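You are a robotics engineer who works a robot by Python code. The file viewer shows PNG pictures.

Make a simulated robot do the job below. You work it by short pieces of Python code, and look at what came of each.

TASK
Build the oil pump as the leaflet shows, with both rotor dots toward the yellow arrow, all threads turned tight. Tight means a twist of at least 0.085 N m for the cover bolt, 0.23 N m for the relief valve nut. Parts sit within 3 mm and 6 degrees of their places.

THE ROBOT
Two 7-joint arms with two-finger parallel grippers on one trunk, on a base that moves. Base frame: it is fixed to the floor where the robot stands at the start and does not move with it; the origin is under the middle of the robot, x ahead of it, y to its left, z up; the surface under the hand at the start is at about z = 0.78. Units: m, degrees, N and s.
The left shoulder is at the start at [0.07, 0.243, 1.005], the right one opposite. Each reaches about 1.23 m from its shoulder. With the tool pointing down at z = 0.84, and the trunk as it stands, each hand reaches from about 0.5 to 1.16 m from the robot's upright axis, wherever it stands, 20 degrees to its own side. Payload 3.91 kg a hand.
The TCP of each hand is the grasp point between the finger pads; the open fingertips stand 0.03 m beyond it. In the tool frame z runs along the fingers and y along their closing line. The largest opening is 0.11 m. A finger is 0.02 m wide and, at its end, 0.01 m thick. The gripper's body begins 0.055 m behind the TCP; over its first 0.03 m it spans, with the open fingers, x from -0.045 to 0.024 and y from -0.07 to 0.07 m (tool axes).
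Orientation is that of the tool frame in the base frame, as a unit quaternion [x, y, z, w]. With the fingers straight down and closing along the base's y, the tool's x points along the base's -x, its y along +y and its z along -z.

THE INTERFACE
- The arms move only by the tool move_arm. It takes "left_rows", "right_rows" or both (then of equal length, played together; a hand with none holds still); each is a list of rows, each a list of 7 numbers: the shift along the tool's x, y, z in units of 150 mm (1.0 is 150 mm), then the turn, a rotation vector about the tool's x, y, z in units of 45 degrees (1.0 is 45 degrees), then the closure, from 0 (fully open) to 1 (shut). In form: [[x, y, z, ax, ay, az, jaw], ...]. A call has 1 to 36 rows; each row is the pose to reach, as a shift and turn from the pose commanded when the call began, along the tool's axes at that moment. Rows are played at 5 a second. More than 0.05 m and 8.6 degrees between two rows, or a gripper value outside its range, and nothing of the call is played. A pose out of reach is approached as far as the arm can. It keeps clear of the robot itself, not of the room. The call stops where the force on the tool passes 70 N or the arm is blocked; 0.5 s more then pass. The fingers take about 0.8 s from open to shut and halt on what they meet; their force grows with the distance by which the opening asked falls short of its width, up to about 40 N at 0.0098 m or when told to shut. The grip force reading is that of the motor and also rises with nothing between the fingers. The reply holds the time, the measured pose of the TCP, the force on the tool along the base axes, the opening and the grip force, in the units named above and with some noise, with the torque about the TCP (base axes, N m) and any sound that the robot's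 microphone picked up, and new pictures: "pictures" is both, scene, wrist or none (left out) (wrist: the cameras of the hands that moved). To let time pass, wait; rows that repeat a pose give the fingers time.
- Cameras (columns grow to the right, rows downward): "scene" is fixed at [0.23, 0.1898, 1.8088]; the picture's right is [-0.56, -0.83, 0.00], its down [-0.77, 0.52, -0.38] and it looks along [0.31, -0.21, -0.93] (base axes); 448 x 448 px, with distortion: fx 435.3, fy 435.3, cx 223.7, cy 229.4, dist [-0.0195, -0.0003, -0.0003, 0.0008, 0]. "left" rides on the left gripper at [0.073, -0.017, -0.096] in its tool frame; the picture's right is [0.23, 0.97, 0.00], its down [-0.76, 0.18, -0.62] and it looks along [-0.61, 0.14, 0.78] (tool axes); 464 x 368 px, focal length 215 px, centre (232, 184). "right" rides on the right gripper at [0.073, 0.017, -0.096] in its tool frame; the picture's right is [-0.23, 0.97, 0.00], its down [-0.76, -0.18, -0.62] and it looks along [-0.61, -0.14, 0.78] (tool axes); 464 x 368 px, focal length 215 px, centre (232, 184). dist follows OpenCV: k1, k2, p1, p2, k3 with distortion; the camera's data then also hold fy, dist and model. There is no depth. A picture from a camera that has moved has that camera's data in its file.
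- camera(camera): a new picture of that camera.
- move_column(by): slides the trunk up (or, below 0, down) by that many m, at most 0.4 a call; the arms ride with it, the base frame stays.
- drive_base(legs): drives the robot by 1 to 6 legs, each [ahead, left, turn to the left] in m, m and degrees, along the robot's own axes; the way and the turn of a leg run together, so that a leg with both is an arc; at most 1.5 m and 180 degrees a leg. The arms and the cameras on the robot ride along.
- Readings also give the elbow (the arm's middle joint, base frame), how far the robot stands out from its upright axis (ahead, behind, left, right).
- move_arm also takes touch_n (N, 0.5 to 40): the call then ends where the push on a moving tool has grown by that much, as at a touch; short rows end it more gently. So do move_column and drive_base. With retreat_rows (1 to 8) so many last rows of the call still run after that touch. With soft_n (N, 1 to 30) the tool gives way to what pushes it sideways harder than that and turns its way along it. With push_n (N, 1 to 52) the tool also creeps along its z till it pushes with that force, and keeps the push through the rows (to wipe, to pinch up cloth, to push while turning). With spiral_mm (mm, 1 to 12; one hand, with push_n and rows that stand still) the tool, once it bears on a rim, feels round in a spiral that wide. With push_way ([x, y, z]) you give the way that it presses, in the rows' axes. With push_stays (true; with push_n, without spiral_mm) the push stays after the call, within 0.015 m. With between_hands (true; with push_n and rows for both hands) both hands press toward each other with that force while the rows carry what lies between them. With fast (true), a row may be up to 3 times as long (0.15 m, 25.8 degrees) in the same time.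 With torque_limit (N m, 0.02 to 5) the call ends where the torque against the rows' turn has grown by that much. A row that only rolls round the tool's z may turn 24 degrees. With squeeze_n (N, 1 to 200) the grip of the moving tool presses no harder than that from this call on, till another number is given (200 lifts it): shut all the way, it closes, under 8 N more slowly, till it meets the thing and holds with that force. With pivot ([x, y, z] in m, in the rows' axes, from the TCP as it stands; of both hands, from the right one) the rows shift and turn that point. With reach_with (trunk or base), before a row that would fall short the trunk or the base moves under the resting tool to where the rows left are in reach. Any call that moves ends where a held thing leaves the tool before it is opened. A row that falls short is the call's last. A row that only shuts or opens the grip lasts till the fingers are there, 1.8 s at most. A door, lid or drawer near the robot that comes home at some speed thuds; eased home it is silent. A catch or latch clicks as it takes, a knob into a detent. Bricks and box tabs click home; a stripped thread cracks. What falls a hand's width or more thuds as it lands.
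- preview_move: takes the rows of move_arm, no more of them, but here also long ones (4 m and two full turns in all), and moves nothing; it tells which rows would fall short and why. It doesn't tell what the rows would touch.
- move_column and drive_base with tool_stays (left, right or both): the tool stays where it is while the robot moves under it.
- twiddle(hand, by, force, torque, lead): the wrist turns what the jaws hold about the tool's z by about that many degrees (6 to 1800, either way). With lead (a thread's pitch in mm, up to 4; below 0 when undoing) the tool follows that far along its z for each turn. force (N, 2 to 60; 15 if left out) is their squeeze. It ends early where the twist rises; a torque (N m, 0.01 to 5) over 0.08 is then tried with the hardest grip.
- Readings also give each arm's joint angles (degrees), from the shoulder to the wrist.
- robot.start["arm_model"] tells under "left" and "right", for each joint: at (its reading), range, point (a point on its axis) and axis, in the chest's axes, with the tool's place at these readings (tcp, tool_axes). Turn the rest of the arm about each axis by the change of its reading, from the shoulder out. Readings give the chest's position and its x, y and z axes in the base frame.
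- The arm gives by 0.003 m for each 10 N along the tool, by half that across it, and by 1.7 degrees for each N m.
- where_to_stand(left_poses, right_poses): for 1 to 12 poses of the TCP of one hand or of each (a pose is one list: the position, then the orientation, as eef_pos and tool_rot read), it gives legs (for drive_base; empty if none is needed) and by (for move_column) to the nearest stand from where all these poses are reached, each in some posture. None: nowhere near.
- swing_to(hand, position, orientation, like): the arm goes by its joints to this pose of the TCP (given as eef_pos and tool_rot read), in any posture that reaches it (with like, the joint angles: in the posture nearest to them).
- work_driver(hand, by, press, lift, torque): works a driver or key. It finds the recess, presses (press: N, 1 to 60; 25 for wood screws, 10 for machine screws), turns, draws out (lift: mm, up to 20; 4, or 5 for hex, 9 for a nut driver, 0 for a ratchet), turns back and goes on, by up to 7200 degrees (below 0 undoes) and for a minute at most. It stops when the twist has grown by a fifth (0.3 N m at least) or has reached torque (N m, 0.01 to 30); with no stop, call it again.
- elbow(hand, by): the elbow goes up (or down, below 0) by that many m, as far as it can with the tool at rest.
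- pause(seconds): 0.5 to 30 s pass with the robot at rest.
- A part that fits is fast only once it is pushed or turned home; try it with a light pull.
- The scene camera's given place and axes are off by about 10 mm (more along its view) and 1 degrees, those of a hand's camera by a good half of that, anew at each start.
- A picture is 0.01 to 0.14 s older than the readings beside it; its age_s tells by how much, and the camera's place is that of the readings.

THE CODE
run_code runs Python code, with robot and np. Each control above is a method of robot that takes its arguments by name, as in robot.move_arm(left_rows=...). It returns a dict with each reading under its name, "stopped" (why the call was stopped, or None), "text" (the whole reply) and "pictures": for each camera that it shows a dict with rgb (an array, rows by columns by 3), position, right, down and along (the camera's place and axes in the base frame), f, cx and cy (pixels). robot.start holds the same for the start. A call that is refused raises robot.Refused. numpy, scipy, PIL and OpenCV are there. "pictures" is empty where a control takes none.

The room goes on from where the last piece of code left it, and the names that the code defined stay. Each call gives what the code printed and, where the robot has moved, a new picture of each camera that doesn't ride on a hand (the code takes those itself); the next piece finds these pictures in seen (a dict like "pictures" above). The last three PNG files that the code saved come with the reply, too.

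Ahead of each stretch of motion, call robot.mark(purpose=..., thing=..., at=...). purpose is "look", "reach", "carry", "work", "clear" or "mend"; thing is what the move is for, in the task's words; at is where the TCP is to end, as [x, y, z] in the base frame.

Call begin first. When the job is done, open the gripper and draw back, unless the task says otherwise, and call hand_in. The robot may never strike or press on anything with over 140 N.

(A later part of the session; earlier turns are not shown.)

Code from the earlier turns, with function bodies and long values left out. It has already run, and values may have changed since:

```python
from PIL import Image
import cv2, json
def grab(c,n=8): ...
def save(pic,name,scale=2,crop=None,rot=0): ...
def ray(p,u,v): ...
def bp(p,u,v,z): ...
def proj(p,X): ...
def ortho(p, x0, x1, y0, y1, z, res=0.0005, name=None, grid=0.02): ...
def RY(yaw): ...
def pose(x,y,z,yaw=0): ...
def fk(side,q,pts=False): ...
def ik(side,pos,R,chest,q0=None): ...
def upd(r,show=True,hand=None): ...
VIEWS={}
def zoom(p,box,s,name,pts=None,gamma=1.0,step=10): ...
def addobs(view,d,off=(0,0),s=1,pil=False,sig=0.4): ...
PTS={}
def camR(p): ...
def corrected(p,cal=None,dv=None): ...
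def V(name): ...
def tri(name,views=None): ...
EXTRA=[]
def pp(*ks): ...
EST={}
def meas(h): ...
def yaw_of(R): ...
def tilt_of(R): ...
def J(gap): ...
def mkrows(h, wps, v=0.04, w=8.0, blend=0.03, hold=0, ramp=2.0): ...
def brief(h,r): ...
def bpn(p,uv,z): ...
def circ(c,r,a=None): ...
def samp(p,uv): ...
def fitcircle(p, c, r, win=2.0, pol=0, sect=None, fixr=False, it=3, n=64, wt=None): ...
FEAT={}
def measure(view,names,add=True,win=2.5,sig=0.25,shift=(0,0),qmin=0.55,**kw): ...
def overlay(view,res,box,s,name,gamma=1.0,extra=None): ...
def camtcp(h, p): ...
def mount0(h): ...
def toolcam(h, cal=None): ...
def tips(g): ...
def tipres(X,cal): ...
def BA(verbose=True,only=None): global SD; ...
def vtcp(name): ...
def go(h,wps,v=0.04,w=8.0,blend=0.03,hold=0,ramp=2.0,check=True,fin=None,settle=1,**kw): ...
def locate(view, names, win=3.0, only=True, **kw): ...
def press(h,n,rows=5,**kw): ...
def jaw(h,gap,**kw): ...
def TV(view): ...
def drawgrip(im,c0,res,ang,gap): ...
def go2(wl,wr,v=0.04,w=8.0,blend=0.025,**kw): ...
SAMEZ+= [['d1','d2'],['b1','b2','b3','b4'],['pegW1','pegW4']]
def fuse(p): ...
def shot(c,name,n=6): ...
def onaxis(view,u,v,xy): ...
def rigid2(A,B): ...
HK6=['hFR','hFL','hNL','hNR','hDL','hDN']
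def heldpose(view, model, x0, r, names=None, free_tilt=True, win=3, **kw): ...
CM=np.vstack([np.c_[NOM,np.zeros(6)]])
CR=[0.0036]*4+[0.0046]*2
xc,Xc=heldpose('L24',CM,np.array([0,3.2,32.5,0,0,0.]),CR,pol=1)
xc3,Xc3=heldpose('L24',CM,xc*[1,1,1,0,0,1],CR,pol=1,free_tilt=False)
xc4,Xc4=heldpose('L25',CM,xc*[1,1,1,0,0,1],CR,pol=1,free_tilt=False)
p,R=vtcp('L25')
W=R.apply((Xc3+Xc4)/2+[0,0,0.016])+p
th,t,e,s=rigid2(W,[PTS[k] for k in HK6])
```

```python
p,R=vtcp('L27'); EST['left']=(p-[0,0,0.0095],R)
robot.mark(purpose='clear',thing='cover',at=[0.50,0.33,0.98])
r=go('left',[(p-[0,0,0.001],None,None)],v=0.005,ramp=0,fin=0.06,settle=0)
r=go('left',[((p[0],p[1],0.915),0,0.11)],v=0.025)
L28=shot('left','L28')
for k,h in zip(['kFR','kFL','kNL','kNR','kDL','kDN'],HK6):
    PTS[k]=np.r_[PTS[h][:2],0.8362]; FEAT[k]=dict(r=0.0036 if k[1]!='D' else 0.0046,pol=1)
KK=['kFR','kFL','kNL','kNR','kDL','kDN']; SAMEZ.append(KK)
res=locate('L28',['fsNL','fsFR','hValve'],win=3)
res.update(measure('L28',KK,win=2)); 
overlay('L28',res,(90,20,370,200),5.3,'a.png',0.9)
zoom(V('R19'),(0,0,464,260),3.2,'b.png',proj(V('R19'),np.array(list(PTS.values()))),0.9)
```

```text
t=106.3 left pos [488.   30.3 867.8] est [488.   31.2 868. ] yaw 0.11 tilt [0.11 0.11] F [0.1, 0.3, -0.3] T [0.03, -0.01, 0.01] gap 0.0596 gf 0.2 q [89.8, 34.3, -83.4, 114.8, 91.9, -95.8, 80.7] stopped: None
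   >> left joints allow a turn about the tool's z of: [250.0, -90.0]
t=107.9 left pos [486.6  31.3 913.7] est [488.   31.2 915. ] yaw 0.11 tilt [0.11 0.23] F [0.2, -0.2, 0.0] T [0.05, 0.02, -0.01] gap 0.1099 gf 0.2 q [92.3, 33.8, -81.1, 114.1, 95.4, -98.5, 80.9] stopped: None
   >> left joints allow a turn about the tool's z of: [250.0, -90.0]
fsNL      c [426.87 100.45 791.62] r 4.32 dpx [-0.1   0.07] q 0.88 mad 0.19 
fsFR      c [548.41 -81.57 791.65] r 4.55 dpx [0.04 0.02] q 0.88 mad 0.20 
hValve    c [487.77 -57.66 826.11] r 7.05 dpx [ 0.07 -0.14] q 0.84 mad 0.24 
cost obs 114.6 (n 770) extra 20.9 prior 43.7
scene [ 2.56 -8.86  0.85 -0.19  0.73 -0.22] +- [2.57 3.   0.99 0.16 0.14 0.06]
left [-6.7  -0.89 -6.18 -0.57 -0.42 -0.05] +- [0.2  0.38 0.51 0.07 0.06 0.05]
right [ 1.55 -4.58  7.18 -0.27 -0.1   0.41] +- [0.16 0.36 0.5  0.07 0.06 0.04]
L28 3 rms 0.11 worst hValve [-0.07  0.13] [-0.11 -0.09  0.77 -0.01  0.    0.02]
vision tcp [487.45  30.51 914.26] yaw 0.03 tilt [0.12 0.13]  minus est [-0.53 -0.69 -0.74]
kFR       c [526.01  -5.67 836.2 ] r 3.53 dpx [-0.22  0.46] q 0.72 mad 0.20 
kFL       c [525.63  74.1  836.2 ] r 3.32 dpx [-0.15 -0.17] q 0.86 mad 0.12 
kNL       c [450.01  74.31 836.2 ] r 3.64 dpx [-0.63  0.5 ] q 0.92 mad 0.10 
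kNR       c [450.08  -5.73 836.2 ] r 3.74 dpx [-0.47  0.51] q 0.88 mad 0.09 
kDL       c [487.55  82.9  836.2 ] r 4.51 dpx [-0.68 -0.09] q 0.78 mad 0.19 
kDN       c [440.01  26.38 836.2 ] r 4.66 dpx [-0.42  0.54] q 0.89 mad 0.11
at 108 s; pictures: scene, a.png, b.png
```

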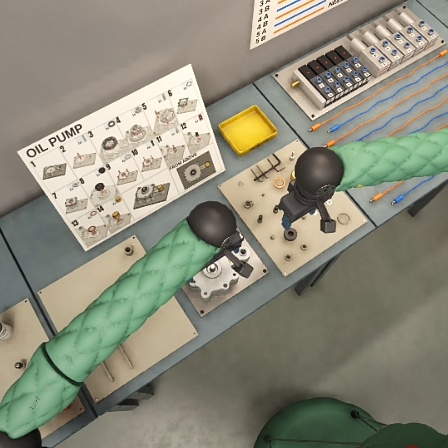

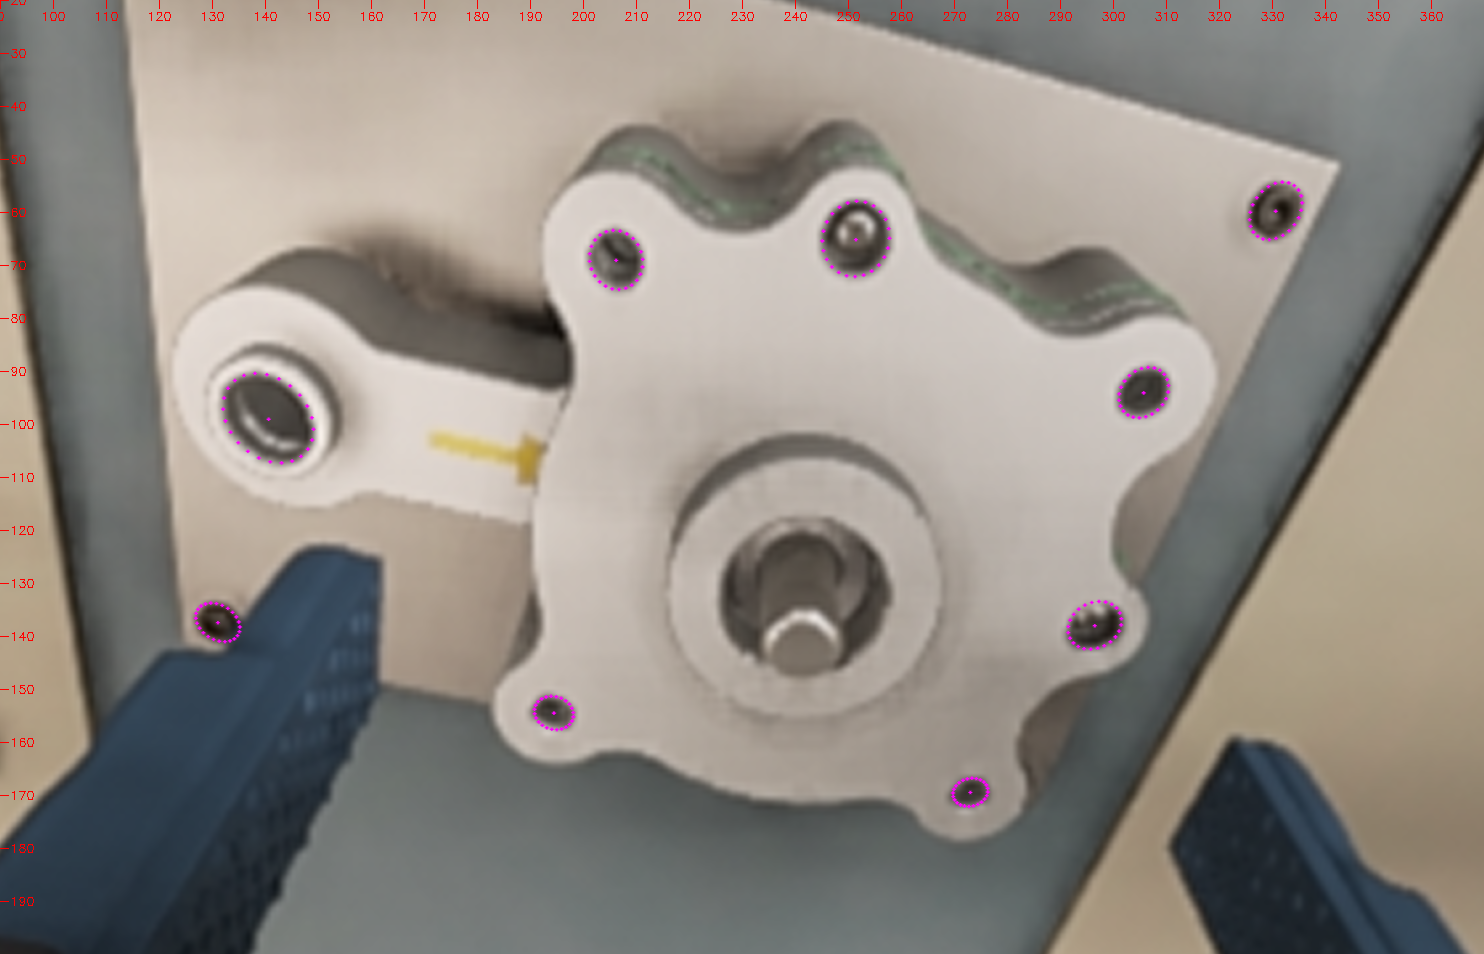

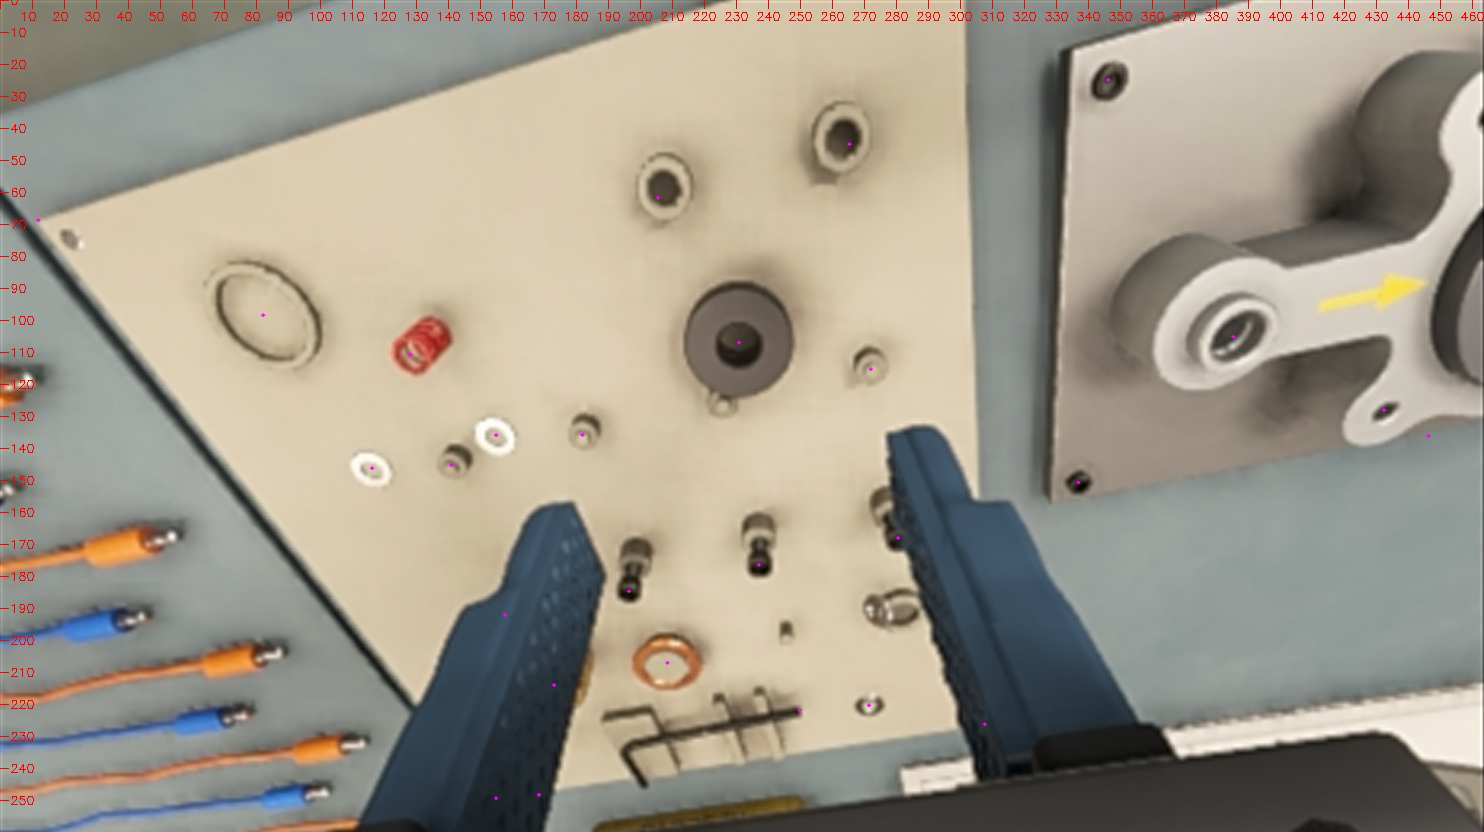

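```python
EXTRA[:]=[tipres,lambda X,cal:[(X['kFR'][2]-X['hFR'][2]-0.0172)/0.0004,(X['kBoss'][2]-X['kFR'][2]-0.0128)/0.0004]]
PTS['kBoss']=np.array([0.4875,0.0312,0.849]); FEAT['kBoss']=dict(r=0.0129,pol=1,sect=[(60,300)])
measure('L28',['kBoss'],win=2)
addobs('R19',dict(fsNR=(1109,80),fsFR=(1078,482),hValve=(1233,335),hFR=(1385,410),w1=(371,469),w2=(495,436),w3=(869,706),pegW1=(871,368),pegW3=(582,435),pegW4=(451,465),b2=(759,567),b3=(629,591),cu=(667,662),keyEnd=(801,711),tR_NR=(37,220)),(0,0),3.2,sig=0.45)
BA(False)
FEAT['seal']=dict(r=0.0162,pol=1)
res=measure('R19',['seal'],win=2,add=False,sect=[(-100,100)])
res=measure('R10',['seal'],win=2,add=False,sect=[(-140,60)])
FEAT['seal']=dict(r=0.0065,pol=1)
for v in('R19','R10','R2','R1'): res=measure(v,['seal'],win=1.5)
BA(only=['R19','L28','R10']); pp('seal','kBoss',*KK,'tR_NL')
c=PTS['seal']; zt=PTS['tR_NL'][2]
ex=np.vstack([circ(c,0.0162),circ(c,0.0065),circ(c-[0,0,0.006],0.0162),circ([c[0],c[1],zt],0.0125)])
ims=[]
for v in('R10','R5','R19','R4'):
    u=proj(V(v),c)[0].astype(int); ims.append(zoom(VIEWS[v],(u[0]-35,u[1]-38,u[0]+35,u[1]+27),10,None,proj(V(v),ex),0.55,10))
Image.fromarray(np.vstack([np.hstack(ims[:2]),np.hstack(ims[2:])])).save('a.png')
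```

```text
kBoss     c [488.    30.95 849.  ] r 13.34 dpx [-0.44  0.48] q 0.90 mad 0.10 
seal      c [ 466.82 -189.65  800.53] r 17.08 dpx [-0.2   0.54] q 0.91 mad 0.09 
seal      c [ 466.2  -189.3   800.53] r 16.75 dpx [-0.12 -0.14] q 1.00 mad 0.09 
seal      c [ 467.1  -189.59  800.53] r 7.19 dpx [-0.07  0.81] q 1.00 mad 0.09 
seal      c [ 466.21 -189.45  800.53] r 6.39 dpx [-0.27  0.01] q 0.55 mad 0.10 REJ
seal      c [ 466.98 -189.94  800.53] r 6.97 dpx [-0.33  0.55] q 1.00 mad 0.11 
seal      c [ 466.73 -189.56  800.53] r 7.20 dpx [-0.16  0.35] q 1.00 mad 0.09 
cost obs 117.0 (n 816) extra 21.0 prior 43.6
scene [ 2.45 -8.76  0.81 -0.18  0.74 -0.22] +- [2.54 2.96 0.98 0.16 0.13 0.06]
left [-6.69 -0.9  -6.18 -0.58 -0.42 -0.04] +- [0.2  0.38 0.51 0.07 0.06 0.04]
right [ 1.56 -4.58  7.18 -0.27 -0.11  0.42] +- [0.16 0.36 0.5  0.06 0.05 0.04]
R10 4 rms 0.29 worst b1 [ 0.01 -0.34] [ 0.45  0.42 -0.36  0.01  0.    0.05]
L28 10 rms 0.06 worst hValve [-0.07  0.13] [-0.12 -0.08  0.77 -0.    0.    0.02]
R19 16 rms 0.25 worst hValve [0.22 0.47] [-0.01 -0.1  -0.31  0.02  0.01 -0.02]
seal [ 466.9 -189.6  800.6] [0.4 0.3 0.8]
kBoss [487.9  30.9 849.1] [0.4 0.3 0.8]
kFR [525.9  -5.7 836.3] [0.5 0.3 0.7]
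kFL [525.5  74.  836.3] [0.5 0.4 0.7]
kNL [450.   74.3 836.3] [0.3 0.4 0.7]
kNR [450.   -5.7 836.3] [0.3 0.3 0.7]
kDL [487.5  82.8 836.3] [0.4 0.4 0.7]
kDN [440.   26.4 836.3] [0.3 0.3 0.7]
tR_NL [ 387.7 -115.1  784.5] [0.3 0.3 0.6]
at 108 s; pictures: a.png
```

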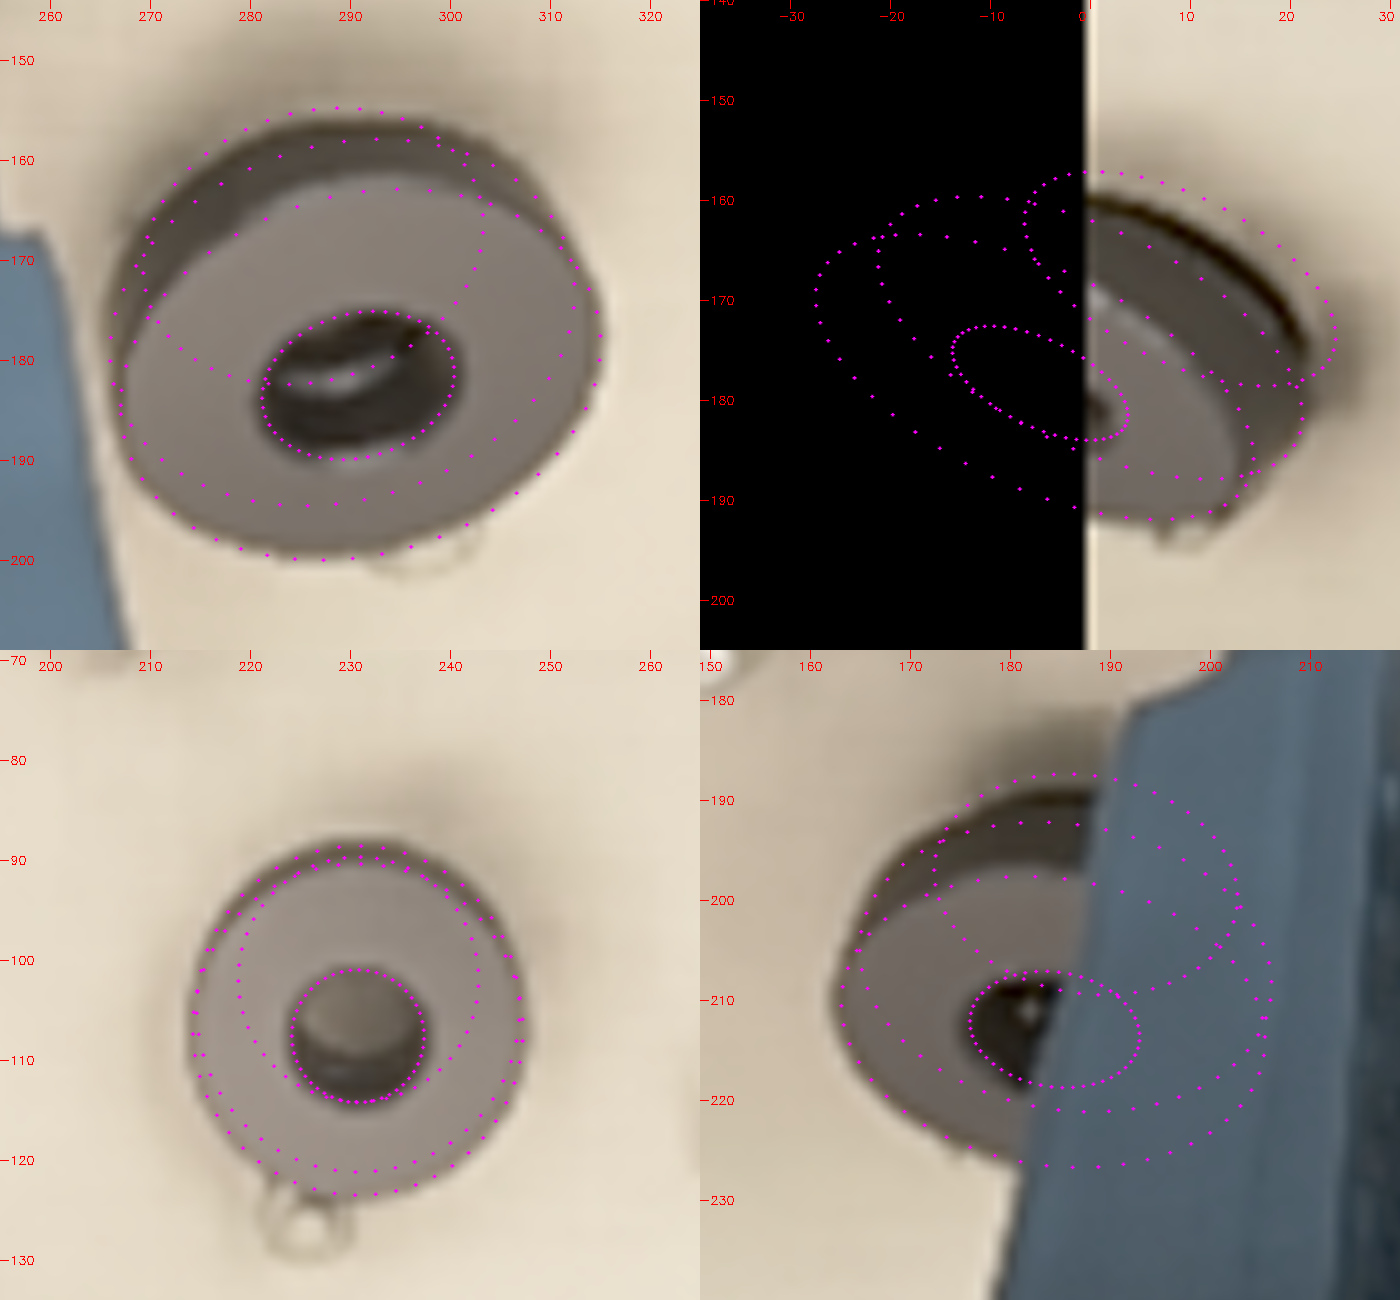

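```python
EST['left']=vtcp('L28'); EST['right']=vtcp('R19'); c=PTS['seal']
robot.mark(purpose='reach',thing='shaft seal',at=[c[0],c[1],0.8245])
r=go2([((0.49,0.06,0.94),0,None),((0.52,0.36,1.0),0,None)],[((c[0],c[1],0.843),0,0.055)],v=0.035)
R20=shot('right','R20')
zoom(V('R20'),(0,0,464,260),3.2,'a.png',proj(V('R20'),np.array(list(PTS.values()))),0.9)
```

```text
t=111.4 left pos [ 521.8  359.5 1000.5] est [ 520.  360. 1000.] yaw 0.12 tilt [-0.34  0.23] F [0.5, 0.6, -0.4] T [0.02, -0.01, 0.03] gap 0.1099 gf 0.0 q [94.9, 61.6, -75.2, 110.2, 98.7, -107.0, 50.3] stopped: None
   >> left joints allow a turn about the tool's z of: [220.0, -120.0]
   >> right joints allow a turn about the tool's z of: [280.0, -60.0]
t=111.4 right pos [ 466.6 -190.1  843.1] est [ 466.9 -189.6  843. ] yaw -0.11 tilt [ 0.11 -0.11] F [-0.6, 0.1, 0.1] T [-0.03, 0.02, 0.03] gap 0.0556 gf 0.0 q [91.8, 52.1, -88.9, 122.3, -88.4, 91.5, -109.7] stopped: None
   >> left joints allow a turn about the tool's z of: [220.0, -120.0]
   >> right joints allow a turn about the tool's z of: [280.0, -60.0]
at 111 s; pictures: scene, a.png
```

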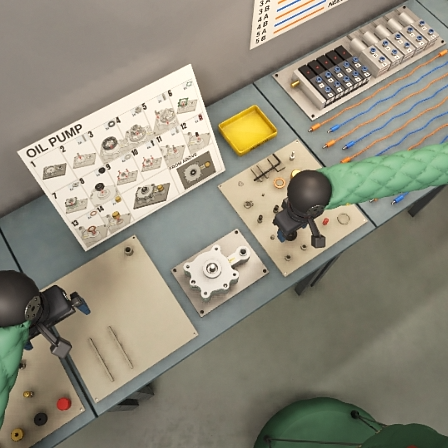

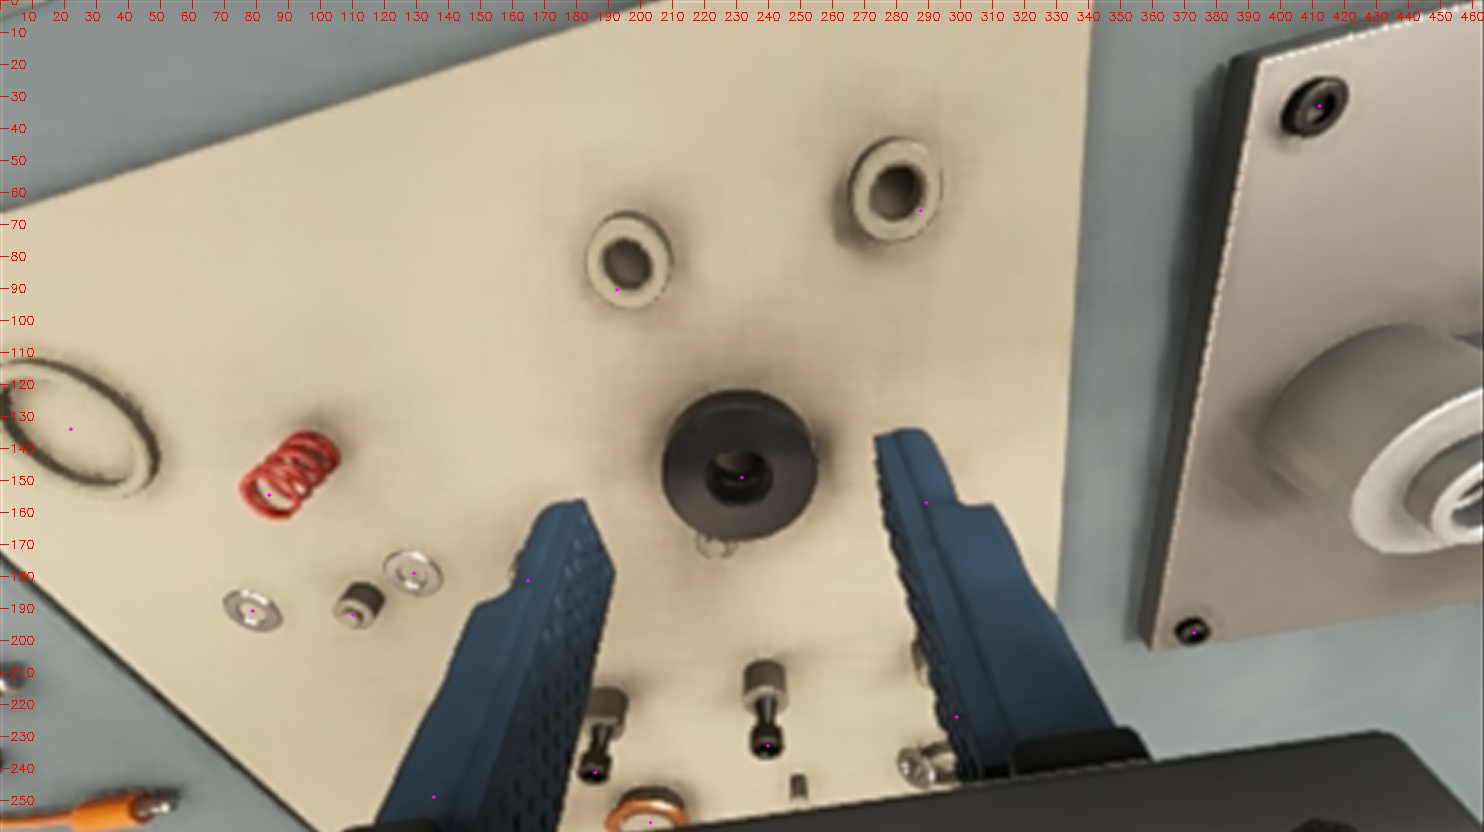

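```python
addobs('R20',dict(fsNR=(1317,105),fsFR=(1192,631),w1=(253,610),w2=(413,573),pegW4=(352,616),b2=(767,746),b3=(594,773),seal=(740,477),dh1=(897,192),dh2=(628,265),spring=(267,497)),(0,0),3.2,sig=0.4)
addobs('R19',dict(dh1=(843,138),dh2=(664,188)),(0,0),3.2); addobs('R9',dict(dh1=(889,255)),(0,0),3.2); addobs('R10',dict(dh1=(908,288)),(0,0),3.2)
SAMEZ.append(['dh1','dh2']); BA(only=['R20']); pp('seal','dh1','dh2','w1','w2','spring')
EST['right']=vtcp('R20'); c=PTS['seal']
r=go('right',[((c[0],c[1],0.834),0,0.048),((c[0],c[1],0.8245),0,0.044)],v=0.01,fin=0.0,squeeze_n=40)
R21=shot('right','R21')
robot.mark(purpose='carry',thing='shaft seal',at=[0.4875,0.0311,0.881])
r=go('right',[((c[0],c[1],0.865),0,None),((0.473,-0.11,0.93),0,None),((0.4875,0.0311,0.93),0,None),((0.4875,0.0311,0.914),0,None)],v=0.036,blend=0.02)
R22=shot('right','R22')
zoom(V('R21'),(0,0,464,260),3.2,'a.png',proj(V('R21'),np.array(list(PTS.values()))),0.8)
zoom(V('R22'),(80,20,380,220),5,'b.png',proj(V('R22'),np.array([PTS[k] for k in KK+['fsNL','fsFR','fsNR','fsFL','hValve']])),0.8)
```

```text
cost obs 120.8 (n 846) extra 21.0 prior 44.0
scene [ 2.45 -8.6   0.75 -0.17  0.74 -0.23] +- [2.53 2.95 0.98 0.16 0.13 0.06]
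left [-6.69 -0.9  -6.18 -0.57 -0.43 -0.04] +- [0.2  0.38 0.51 0.07 0.06 0.04]
right [ 1.56 -4.6   7.17 -0.28 -0.11  0.42] +- [0.16 0.35 0.49 0.06 0.05 0.04]
R20 11 rms 0.22 worst w1 [-0.32  0.28] [-0.04  0.31  0.03  0.02 -0.01 -0.04]
seal [ 466.9 -189.6  800.6] [0.4 0.3 0.8]
dh1 [ 422.4 -150.1  792.9] [0.4 0.3 1.2]
dh2 [ 422.4 -200.1  792.9] [0.4 0.4 1.3]
w1 [ 484.  -333.7  785.8] [0.4 0.5 0.7]
w2 [ 482.7 -283.2  785.8] [0.4 0.4 0.7]
spring [ 444.7 -286.5  805.9] [0.4 0.5 0.8]
t=113.4 right pos [ 466.9 -188.4  824.1] est [ 466.9 -189.6  824.5] yaw 0.34 tilt [-0.11  0.11] F [-0.6, -0.2, -0.2] T [0.0, -0.03, 0.0] gap 0.0322 gf 40.3 q [90.2, 52.1, -89.4, 122.1, -89.7, 90.2, -110.4] stopped: None
   >> right joints allow a turn about the tool's z of: [280.0, -60.0]
t=116.1 right pos [486.7  30.5 912.5] est [487.5  31.1 914. ] yaw 0.34 tilt [-0.12  0.23] F [-0.4, -0.6, -1.4] T [0.02, -0.03, -0.01] gap 0.0322 gf 40.0 q [96.4, 27.8, -86.4, 111.0, -82.7, 93.6, -96.8] stopped: None
   >> right joints allow a turn about the tool's z of: [270.0, -70.0]
at 116 s; pictures: scene, a.png, b.png
```

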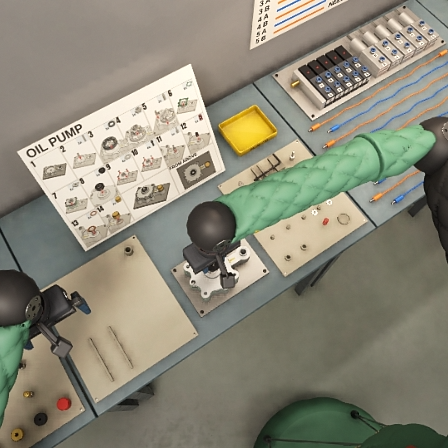

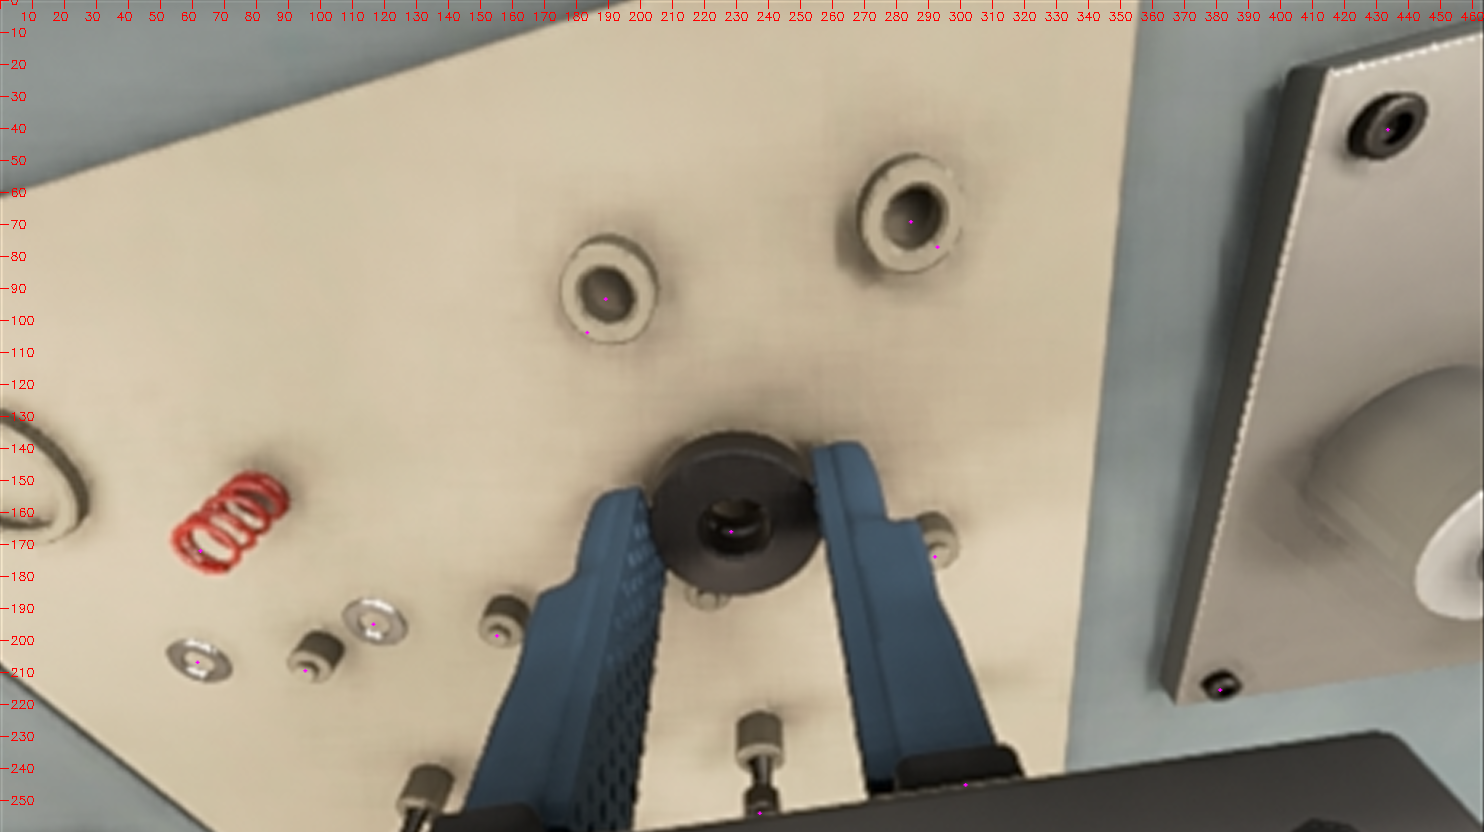

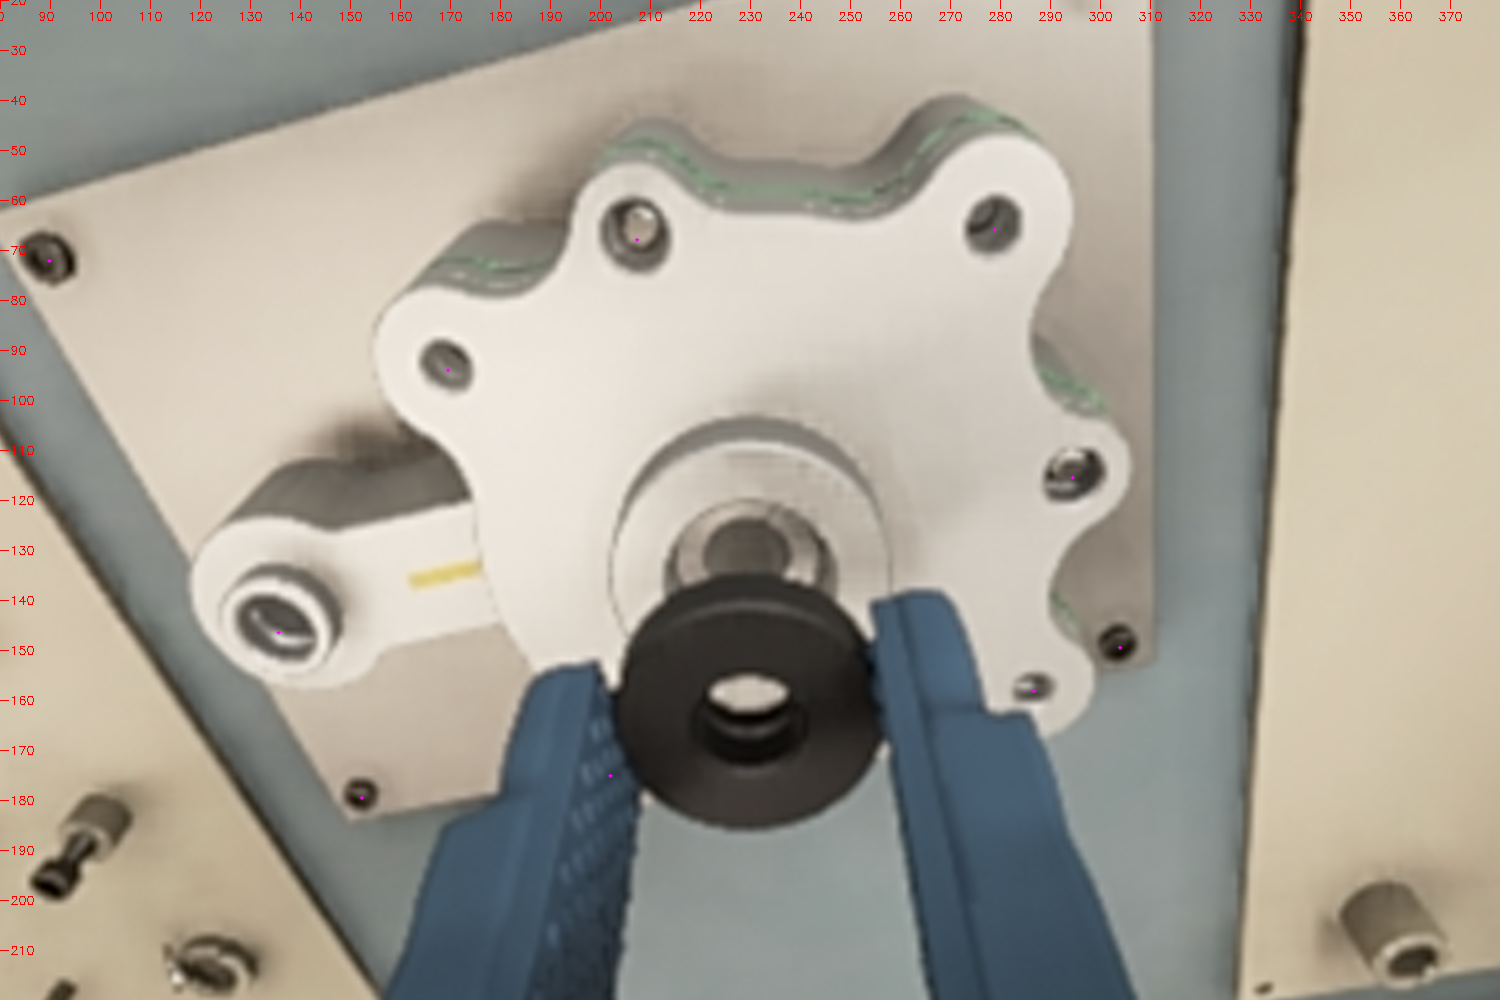

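```python
addobs('R21',dict(fsNR=(1391,126),fsFR=(1222,687),w1=(199,661),w2=(375,622),pegW4=(306,671),pegW3=(498,636),dh1=(914,218),dh2=(608,295),spring=(203,551)),(0,0),3.2,sig=0.4)
res=locate('R22',['kNR','kNL','kDN','kDL','fsNR','fsFL','fsFR','hValve'],win=2.5)
p21,R21_=vtcp('R21'); s=R21_.inv().apply(PTS['seal']-p21); print('seal in tool',s*1e3)
f=fitcircle(TV('R22'),s,0.0168,win=2,pol=1,sect=[(115,245)],fixr=True); print('far rim',f['c']*1e3)
f=fitcircle(TV('R22'),s+[0,0,0.007],0.017,win=2,pol=1,sect=[(-60,60)],fixr=True); print('near rim',f['c']*1e3)
p,R=vtcp('R22'); print(p,tilt_of(R)); pp('kBoss','hShaft')
for v in('L28','L26'):
    f=fitcircle(V(v),[0.4875,0.031,0.8655],0.0058,win=2,sect=[(-80,80)],fixr=True); print(v,f and f['c']*1e3)
ims=[]
for v in('L28','L26','R15'):
    im=ortho(V(v),0.4775,0.4975,0.021,0.041,0.8655,0.00004)[:500,:500].copy(); cv2.circle(im,(250,250),150,(255,0,0),1); cv2.circle(im,(250,250),125,(255,0,0),1); ims.append(im)
Image.fromarray(np.hstack(ims)).save('a.png')
```

```text
kNR       c [450.1   -5.66 836.23] r 3.71 dpx [0.03 0.01] q 0.72 mad 0.20 
kNL       c [450.12  74.32 836.24] r 3.72 dpx [-0.    0.04] q 0.86 mad 0.16 
kDN       c [440.11  26.43 836.24] r 4.75 dpx [0.01 0.06] q 0.84 mad 0.18 
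kDL       c [487.75  83.13 836.23] r 4.56 dpx [0.11 0.05] q 0.83 mad 0.18 
fsNR      c [426.7  -81.27 791.55] r 4.55 dpx [-0.04  0.4 ] q 0.53 mad 0.28 REJ
fsFL      c [548.45 100.19 791.65] r 4.49 dpx [-0.14 -0.19] q 0.89 mad 0.18 
fsFR      c [548.28 -81.45 791.6 ] r 4.46 dpx [ 0.11 -0.06] q 0.78 mad 0.23 
hValve    c [487.8  -57.83 826.06] r 6.94 dpx [-0.14 -0.05] q 0.70 mad 0.21 
cost obs 124.9 (n 878) extra 21.2 prior 45.0
scene [ 2.54 -8.53  0.81 -0.17  0.73 -0.23] +- [2.51 2.94 0.97 0.16 0.13 0.06]
left [-6.7  -0.88 -6.16 -0.57 -0.42 -0.04] +- [0.19 0.38 0.51 0.07 0.06 0.04]
right [ 1.54 -4.64  7.17 -0.3  -0.1   0.42] +- [0.16 0.35 0.49 0.06 0.05 0.04]
R22 7 rms 0.12 worst fsFL [0.14 0.18] [ 0.35  0.16  0.48  0.01 -0.04  0.01]
vision tcp [486.57  31.27 913.66] yaw 0.32 tilt [-0.13  0.25]  minus est [-0.93  0.17 -0.34]
seal in tool [-0.403  -0.524  23.0988]
far rim [-0.1203 -0.1465 23.0988]
near rim [-0.139   0.0542 30.0988]
[0.4866 0.0313 0.9137] [-0.1263  0.2464]
kBoss [488.  31. 849.] [0.4 0.3 0.8]
hShaft [487.4  31.2 810.7] [0.7 0.3 2.3]
L28 [487.2661  30.1852 865.5   ]
L26 [487.3751  30.259  865.5   ]
at 116 s; pictures: a.png
```

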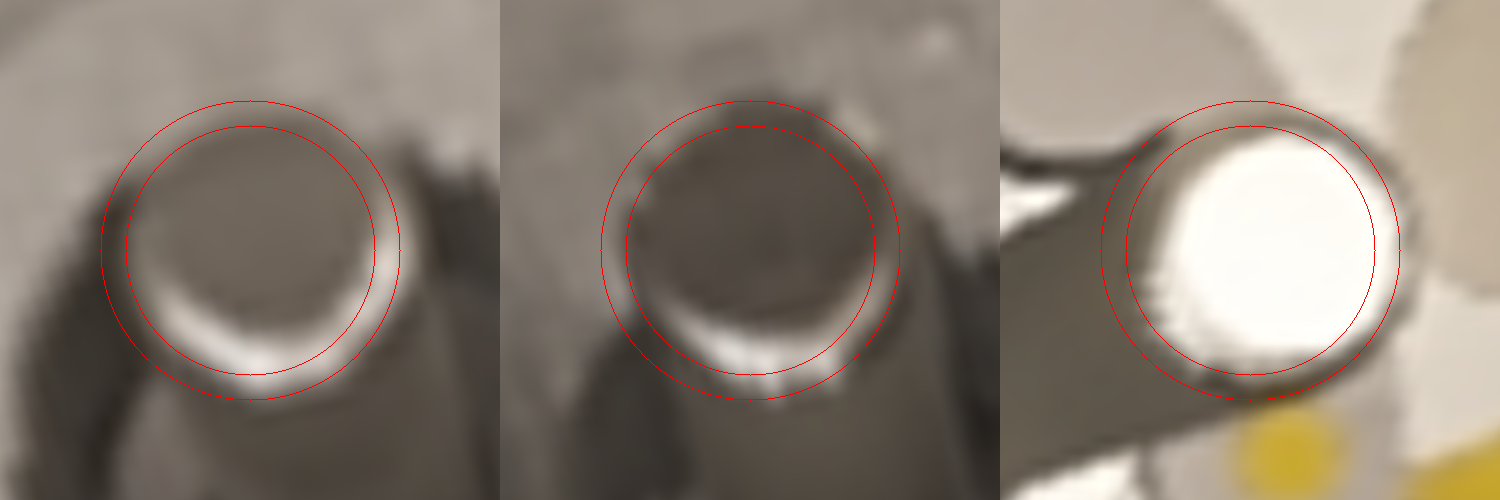

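```python
EST['right']=(p,R)
r=go('right',[((0.4875,0.0308,0.909),0,None),((0.4875,0.0308,0.876),0,None)],v=0.004,ramp=1,blend=0.001,touch_n=8)
R23=shot('right','R23')
res=locate('R23',['kNR','kNL','kDN','kDL','fsFL','fsFR','hValve'],win=3)
overlay('R23',res,(60,30,380,240),4.6,'a.png',0.8)
```

```text
t=118.9 right pos [488.8  32.3 880.3] est [488.8  32.3 880.3] yaw -0.23 tilt [ 0.11 -0.  ] F [0.4, 0.2, 2.3] T [0.19, 0.08, 0.02] gap 0.0322 gf 39.5 q [94.4, 27.9, -87.8, 111.3, -85.4, 92.2, -96.3] stopped: stopped in row 11 (right hand): the force on the tool changed by as much as was asked; the commanded pose now lies on the row's line, as far along as the tool got
   >> right joints allow a turn about the tool's z of: [270.0, -70.0]
   >> heard: snap
   >> stopped in row 11 (right hand): the force on the tool changed by as much as was asked; the commanded pose now lies on the row's line, as far along as the tool got
kNR       c [450.4   -5.72 836.15] r 3.94 dpx [0.01 0.27] q 0.75 mad 0.09 
kNL       c [450.18  74.54 836.15] r 3.72 dpx [ 0.06 -0.02] q 0.61 mad 0.21 
kDN       c [440.15  26.69 836.14] r 4.60 dpx [ 0.17 -0.04] q 0.70 mad 0.11 
kDL       c [487.81  83.27 836.14] r 4.56 dpx [ 0.05 -0.02] q 0.80 mad 0.15 
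fsFL      c [548.41 100.06 791.62] r 4.55 dpx [-0.28 -0.19] q 0.61 mad 0.31 
fsFR      c [548.1  -81.57 791.58] r 4.71 dpx [-0.08 -0.18] q 0.53 mad 0.33 REJ
hValve    c [487.8  -57.81 826.08] r 6.75 dpx [-0.15 -0.05] q 0.75 mad 0.19 
cost obs 127.3 (n 890) extra 21.0 prior 45.7
scene [ 2.53 -8.47  0.85 -0.17  0.73 -0.23] +- [2.51 2.94 0.97 0.16 0.13 0.06]
left [-6.69 -0.87 -6.14 -0.56 -0.43 -0.04] +- [0.19 0.38 0.5  0.07 0.06 0.04]
right [ 1.51 -4.65  7.18 -0.3  -0.09  0.43] +- [0.16 0.35 0.49 0.06 0.05 0.04]
R23 6 rms 0.20 worst fsFL [0.28 0.19] [-0.1  -0.37  0.19  0.03 -0.03  0.02]
vision tcp [488.32  31.24 880.68] yaw -0.21 tilt [0.15 0.08]  minus est [-0.48 -1.06  0.38]
at 119 s; pictures: scene, a.png
```

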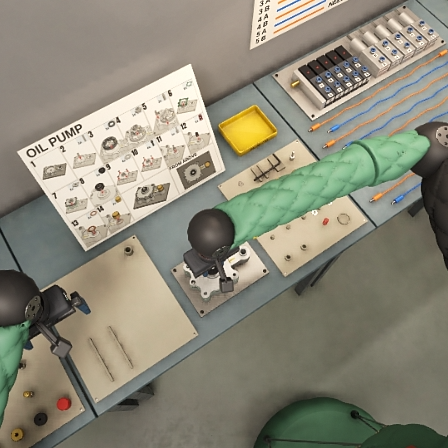

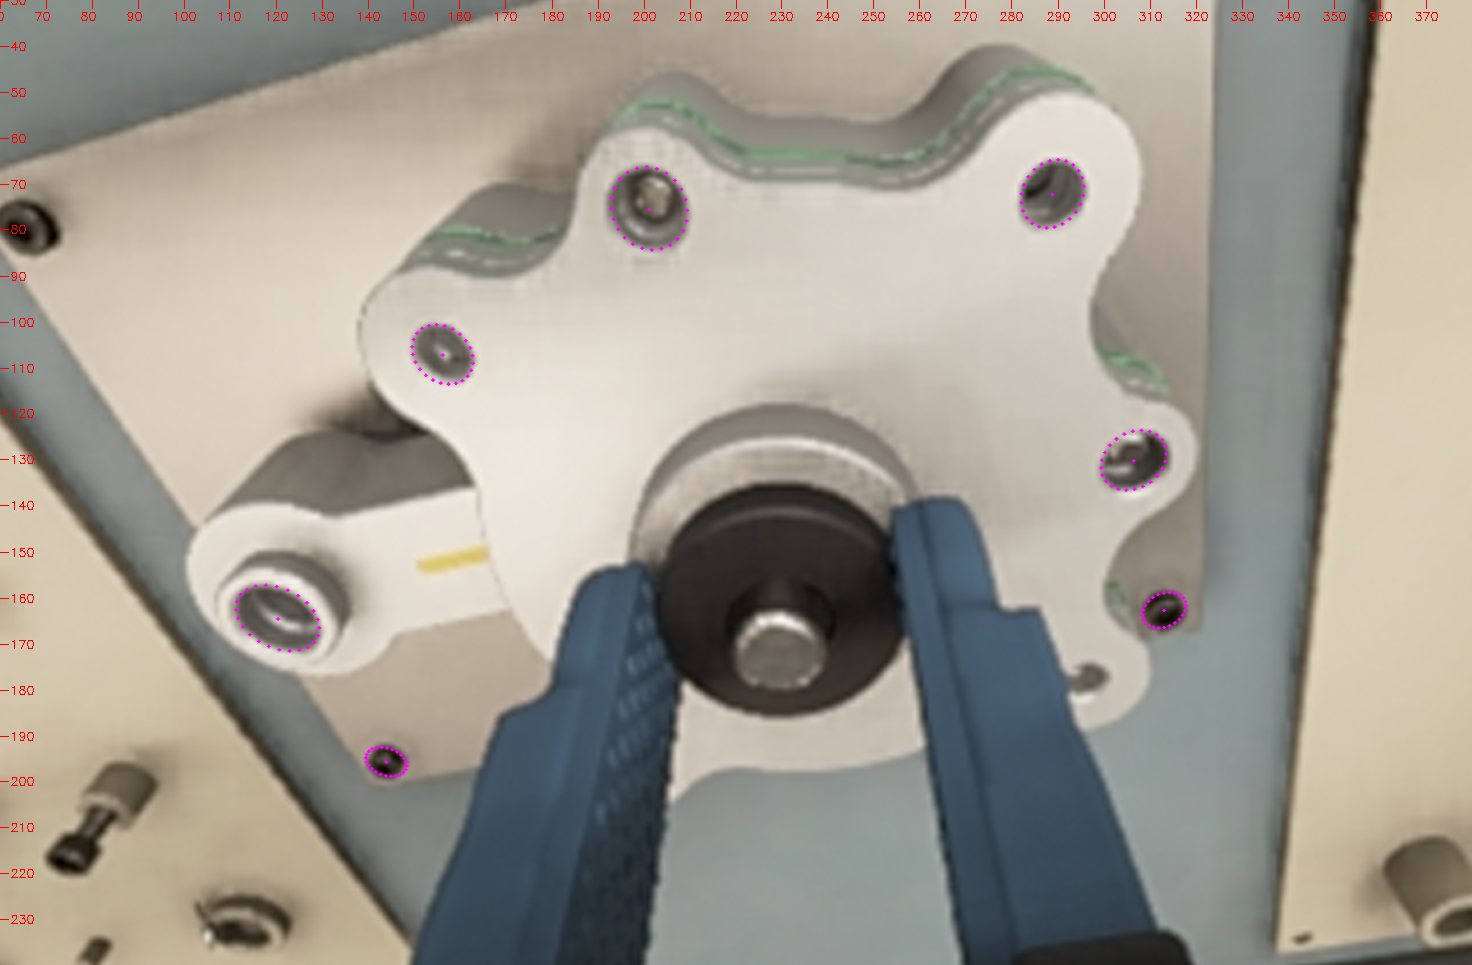

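```python
robot.mark(purpose='work',thing='shaft seal',at=[0.488,0.031,0.880])
r=press('right',25,4)
R24=shot('right','R24')
res=locate('R24',['kNR','kNL','kDN','kDL','fsFL','fsFR','hValve'],win=3)
Image.fromarray(np.hstack([zoom(VIEWS[v],(190,110,270,195),9,None,None,0.6) for v in('R23','R24')])).save('a.png')
```

```text
t=119.9 right pos [488.7  32.2 880.3] est [488.7  32.2 880.3] yaw -0.23 tilt [0.34 0.23] F [-0.4, 1.9, 25.9] T [0.08, 0.06, 0.0] gap 0.0322 gf 40.0 q [94.3, 27.9, -87.8, 111.3, -85.7, 92.1, -96.3] stopped: None
   >> right joints allow a turn about the tool's z of: [270.0, -70.0]
kNR       c [450.4   -5.65 836.17] r 3.91 dpx [0.02 0.14] q 0.75 mad 0.09 
kNL       c [450.49  74.62 836.17] r 3.91 dpx [0.12 0.39] q 0.69 mad 0.11 
kDN       c [440.08  26.61 836.16] r 4.66 dpx [-0.07 -0.12] q 0.72 mad 0.22 
kDL       c [487.88  83.3  836.17] r 4.51 dpx [0.03 0.02] q 0.75 mad 0.10 
fsFL      c [548.44 100.38 791.6 ] r 4.68 dpx [ 0.01 -0.21] q 0.70 mad 0.24 
fsFR      c [548.11 -81.37 791.56] r 4.76 dpx [ 0.07 -0.2 ] q 0.62 mad 0.28 
hValve    c [487.82 -57.72 826.09] r 6.79 dpx [-0.05 -0.03] q 0.67 mad 0.19 
cost obs 129.8 (n 904) extra 21.1 prior 46.9
scene [ 2.41 -8.32  0.8  -0.16  0.74 -0.23] +- [2.51 2.94 0.97 0.16 0.13 0.06]
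left [-6.7  -0.84 -6.13 -0.55 -0.42 -0.04] +- [0.19 0.37 0.5  0.07 0.06 0.04]
right [ 1.52 -4.69  7.16 -0.32 -0.1   0.42] +- [0.15 0.35 0.49 0.06 0.05 0.04]
R24 7 rms 0.20 worst kNL [-0.12 -0.32] [ 0.04 -0.85  0.24 -0.05 -0.05  0.01]
vision tcp [488.21  31.22 880.64] yaw -0.23 tilt [0.39 0.21]  minus est [-0.49 -0.98  0.34]
at 120 s; pictures: scene, a.png
```

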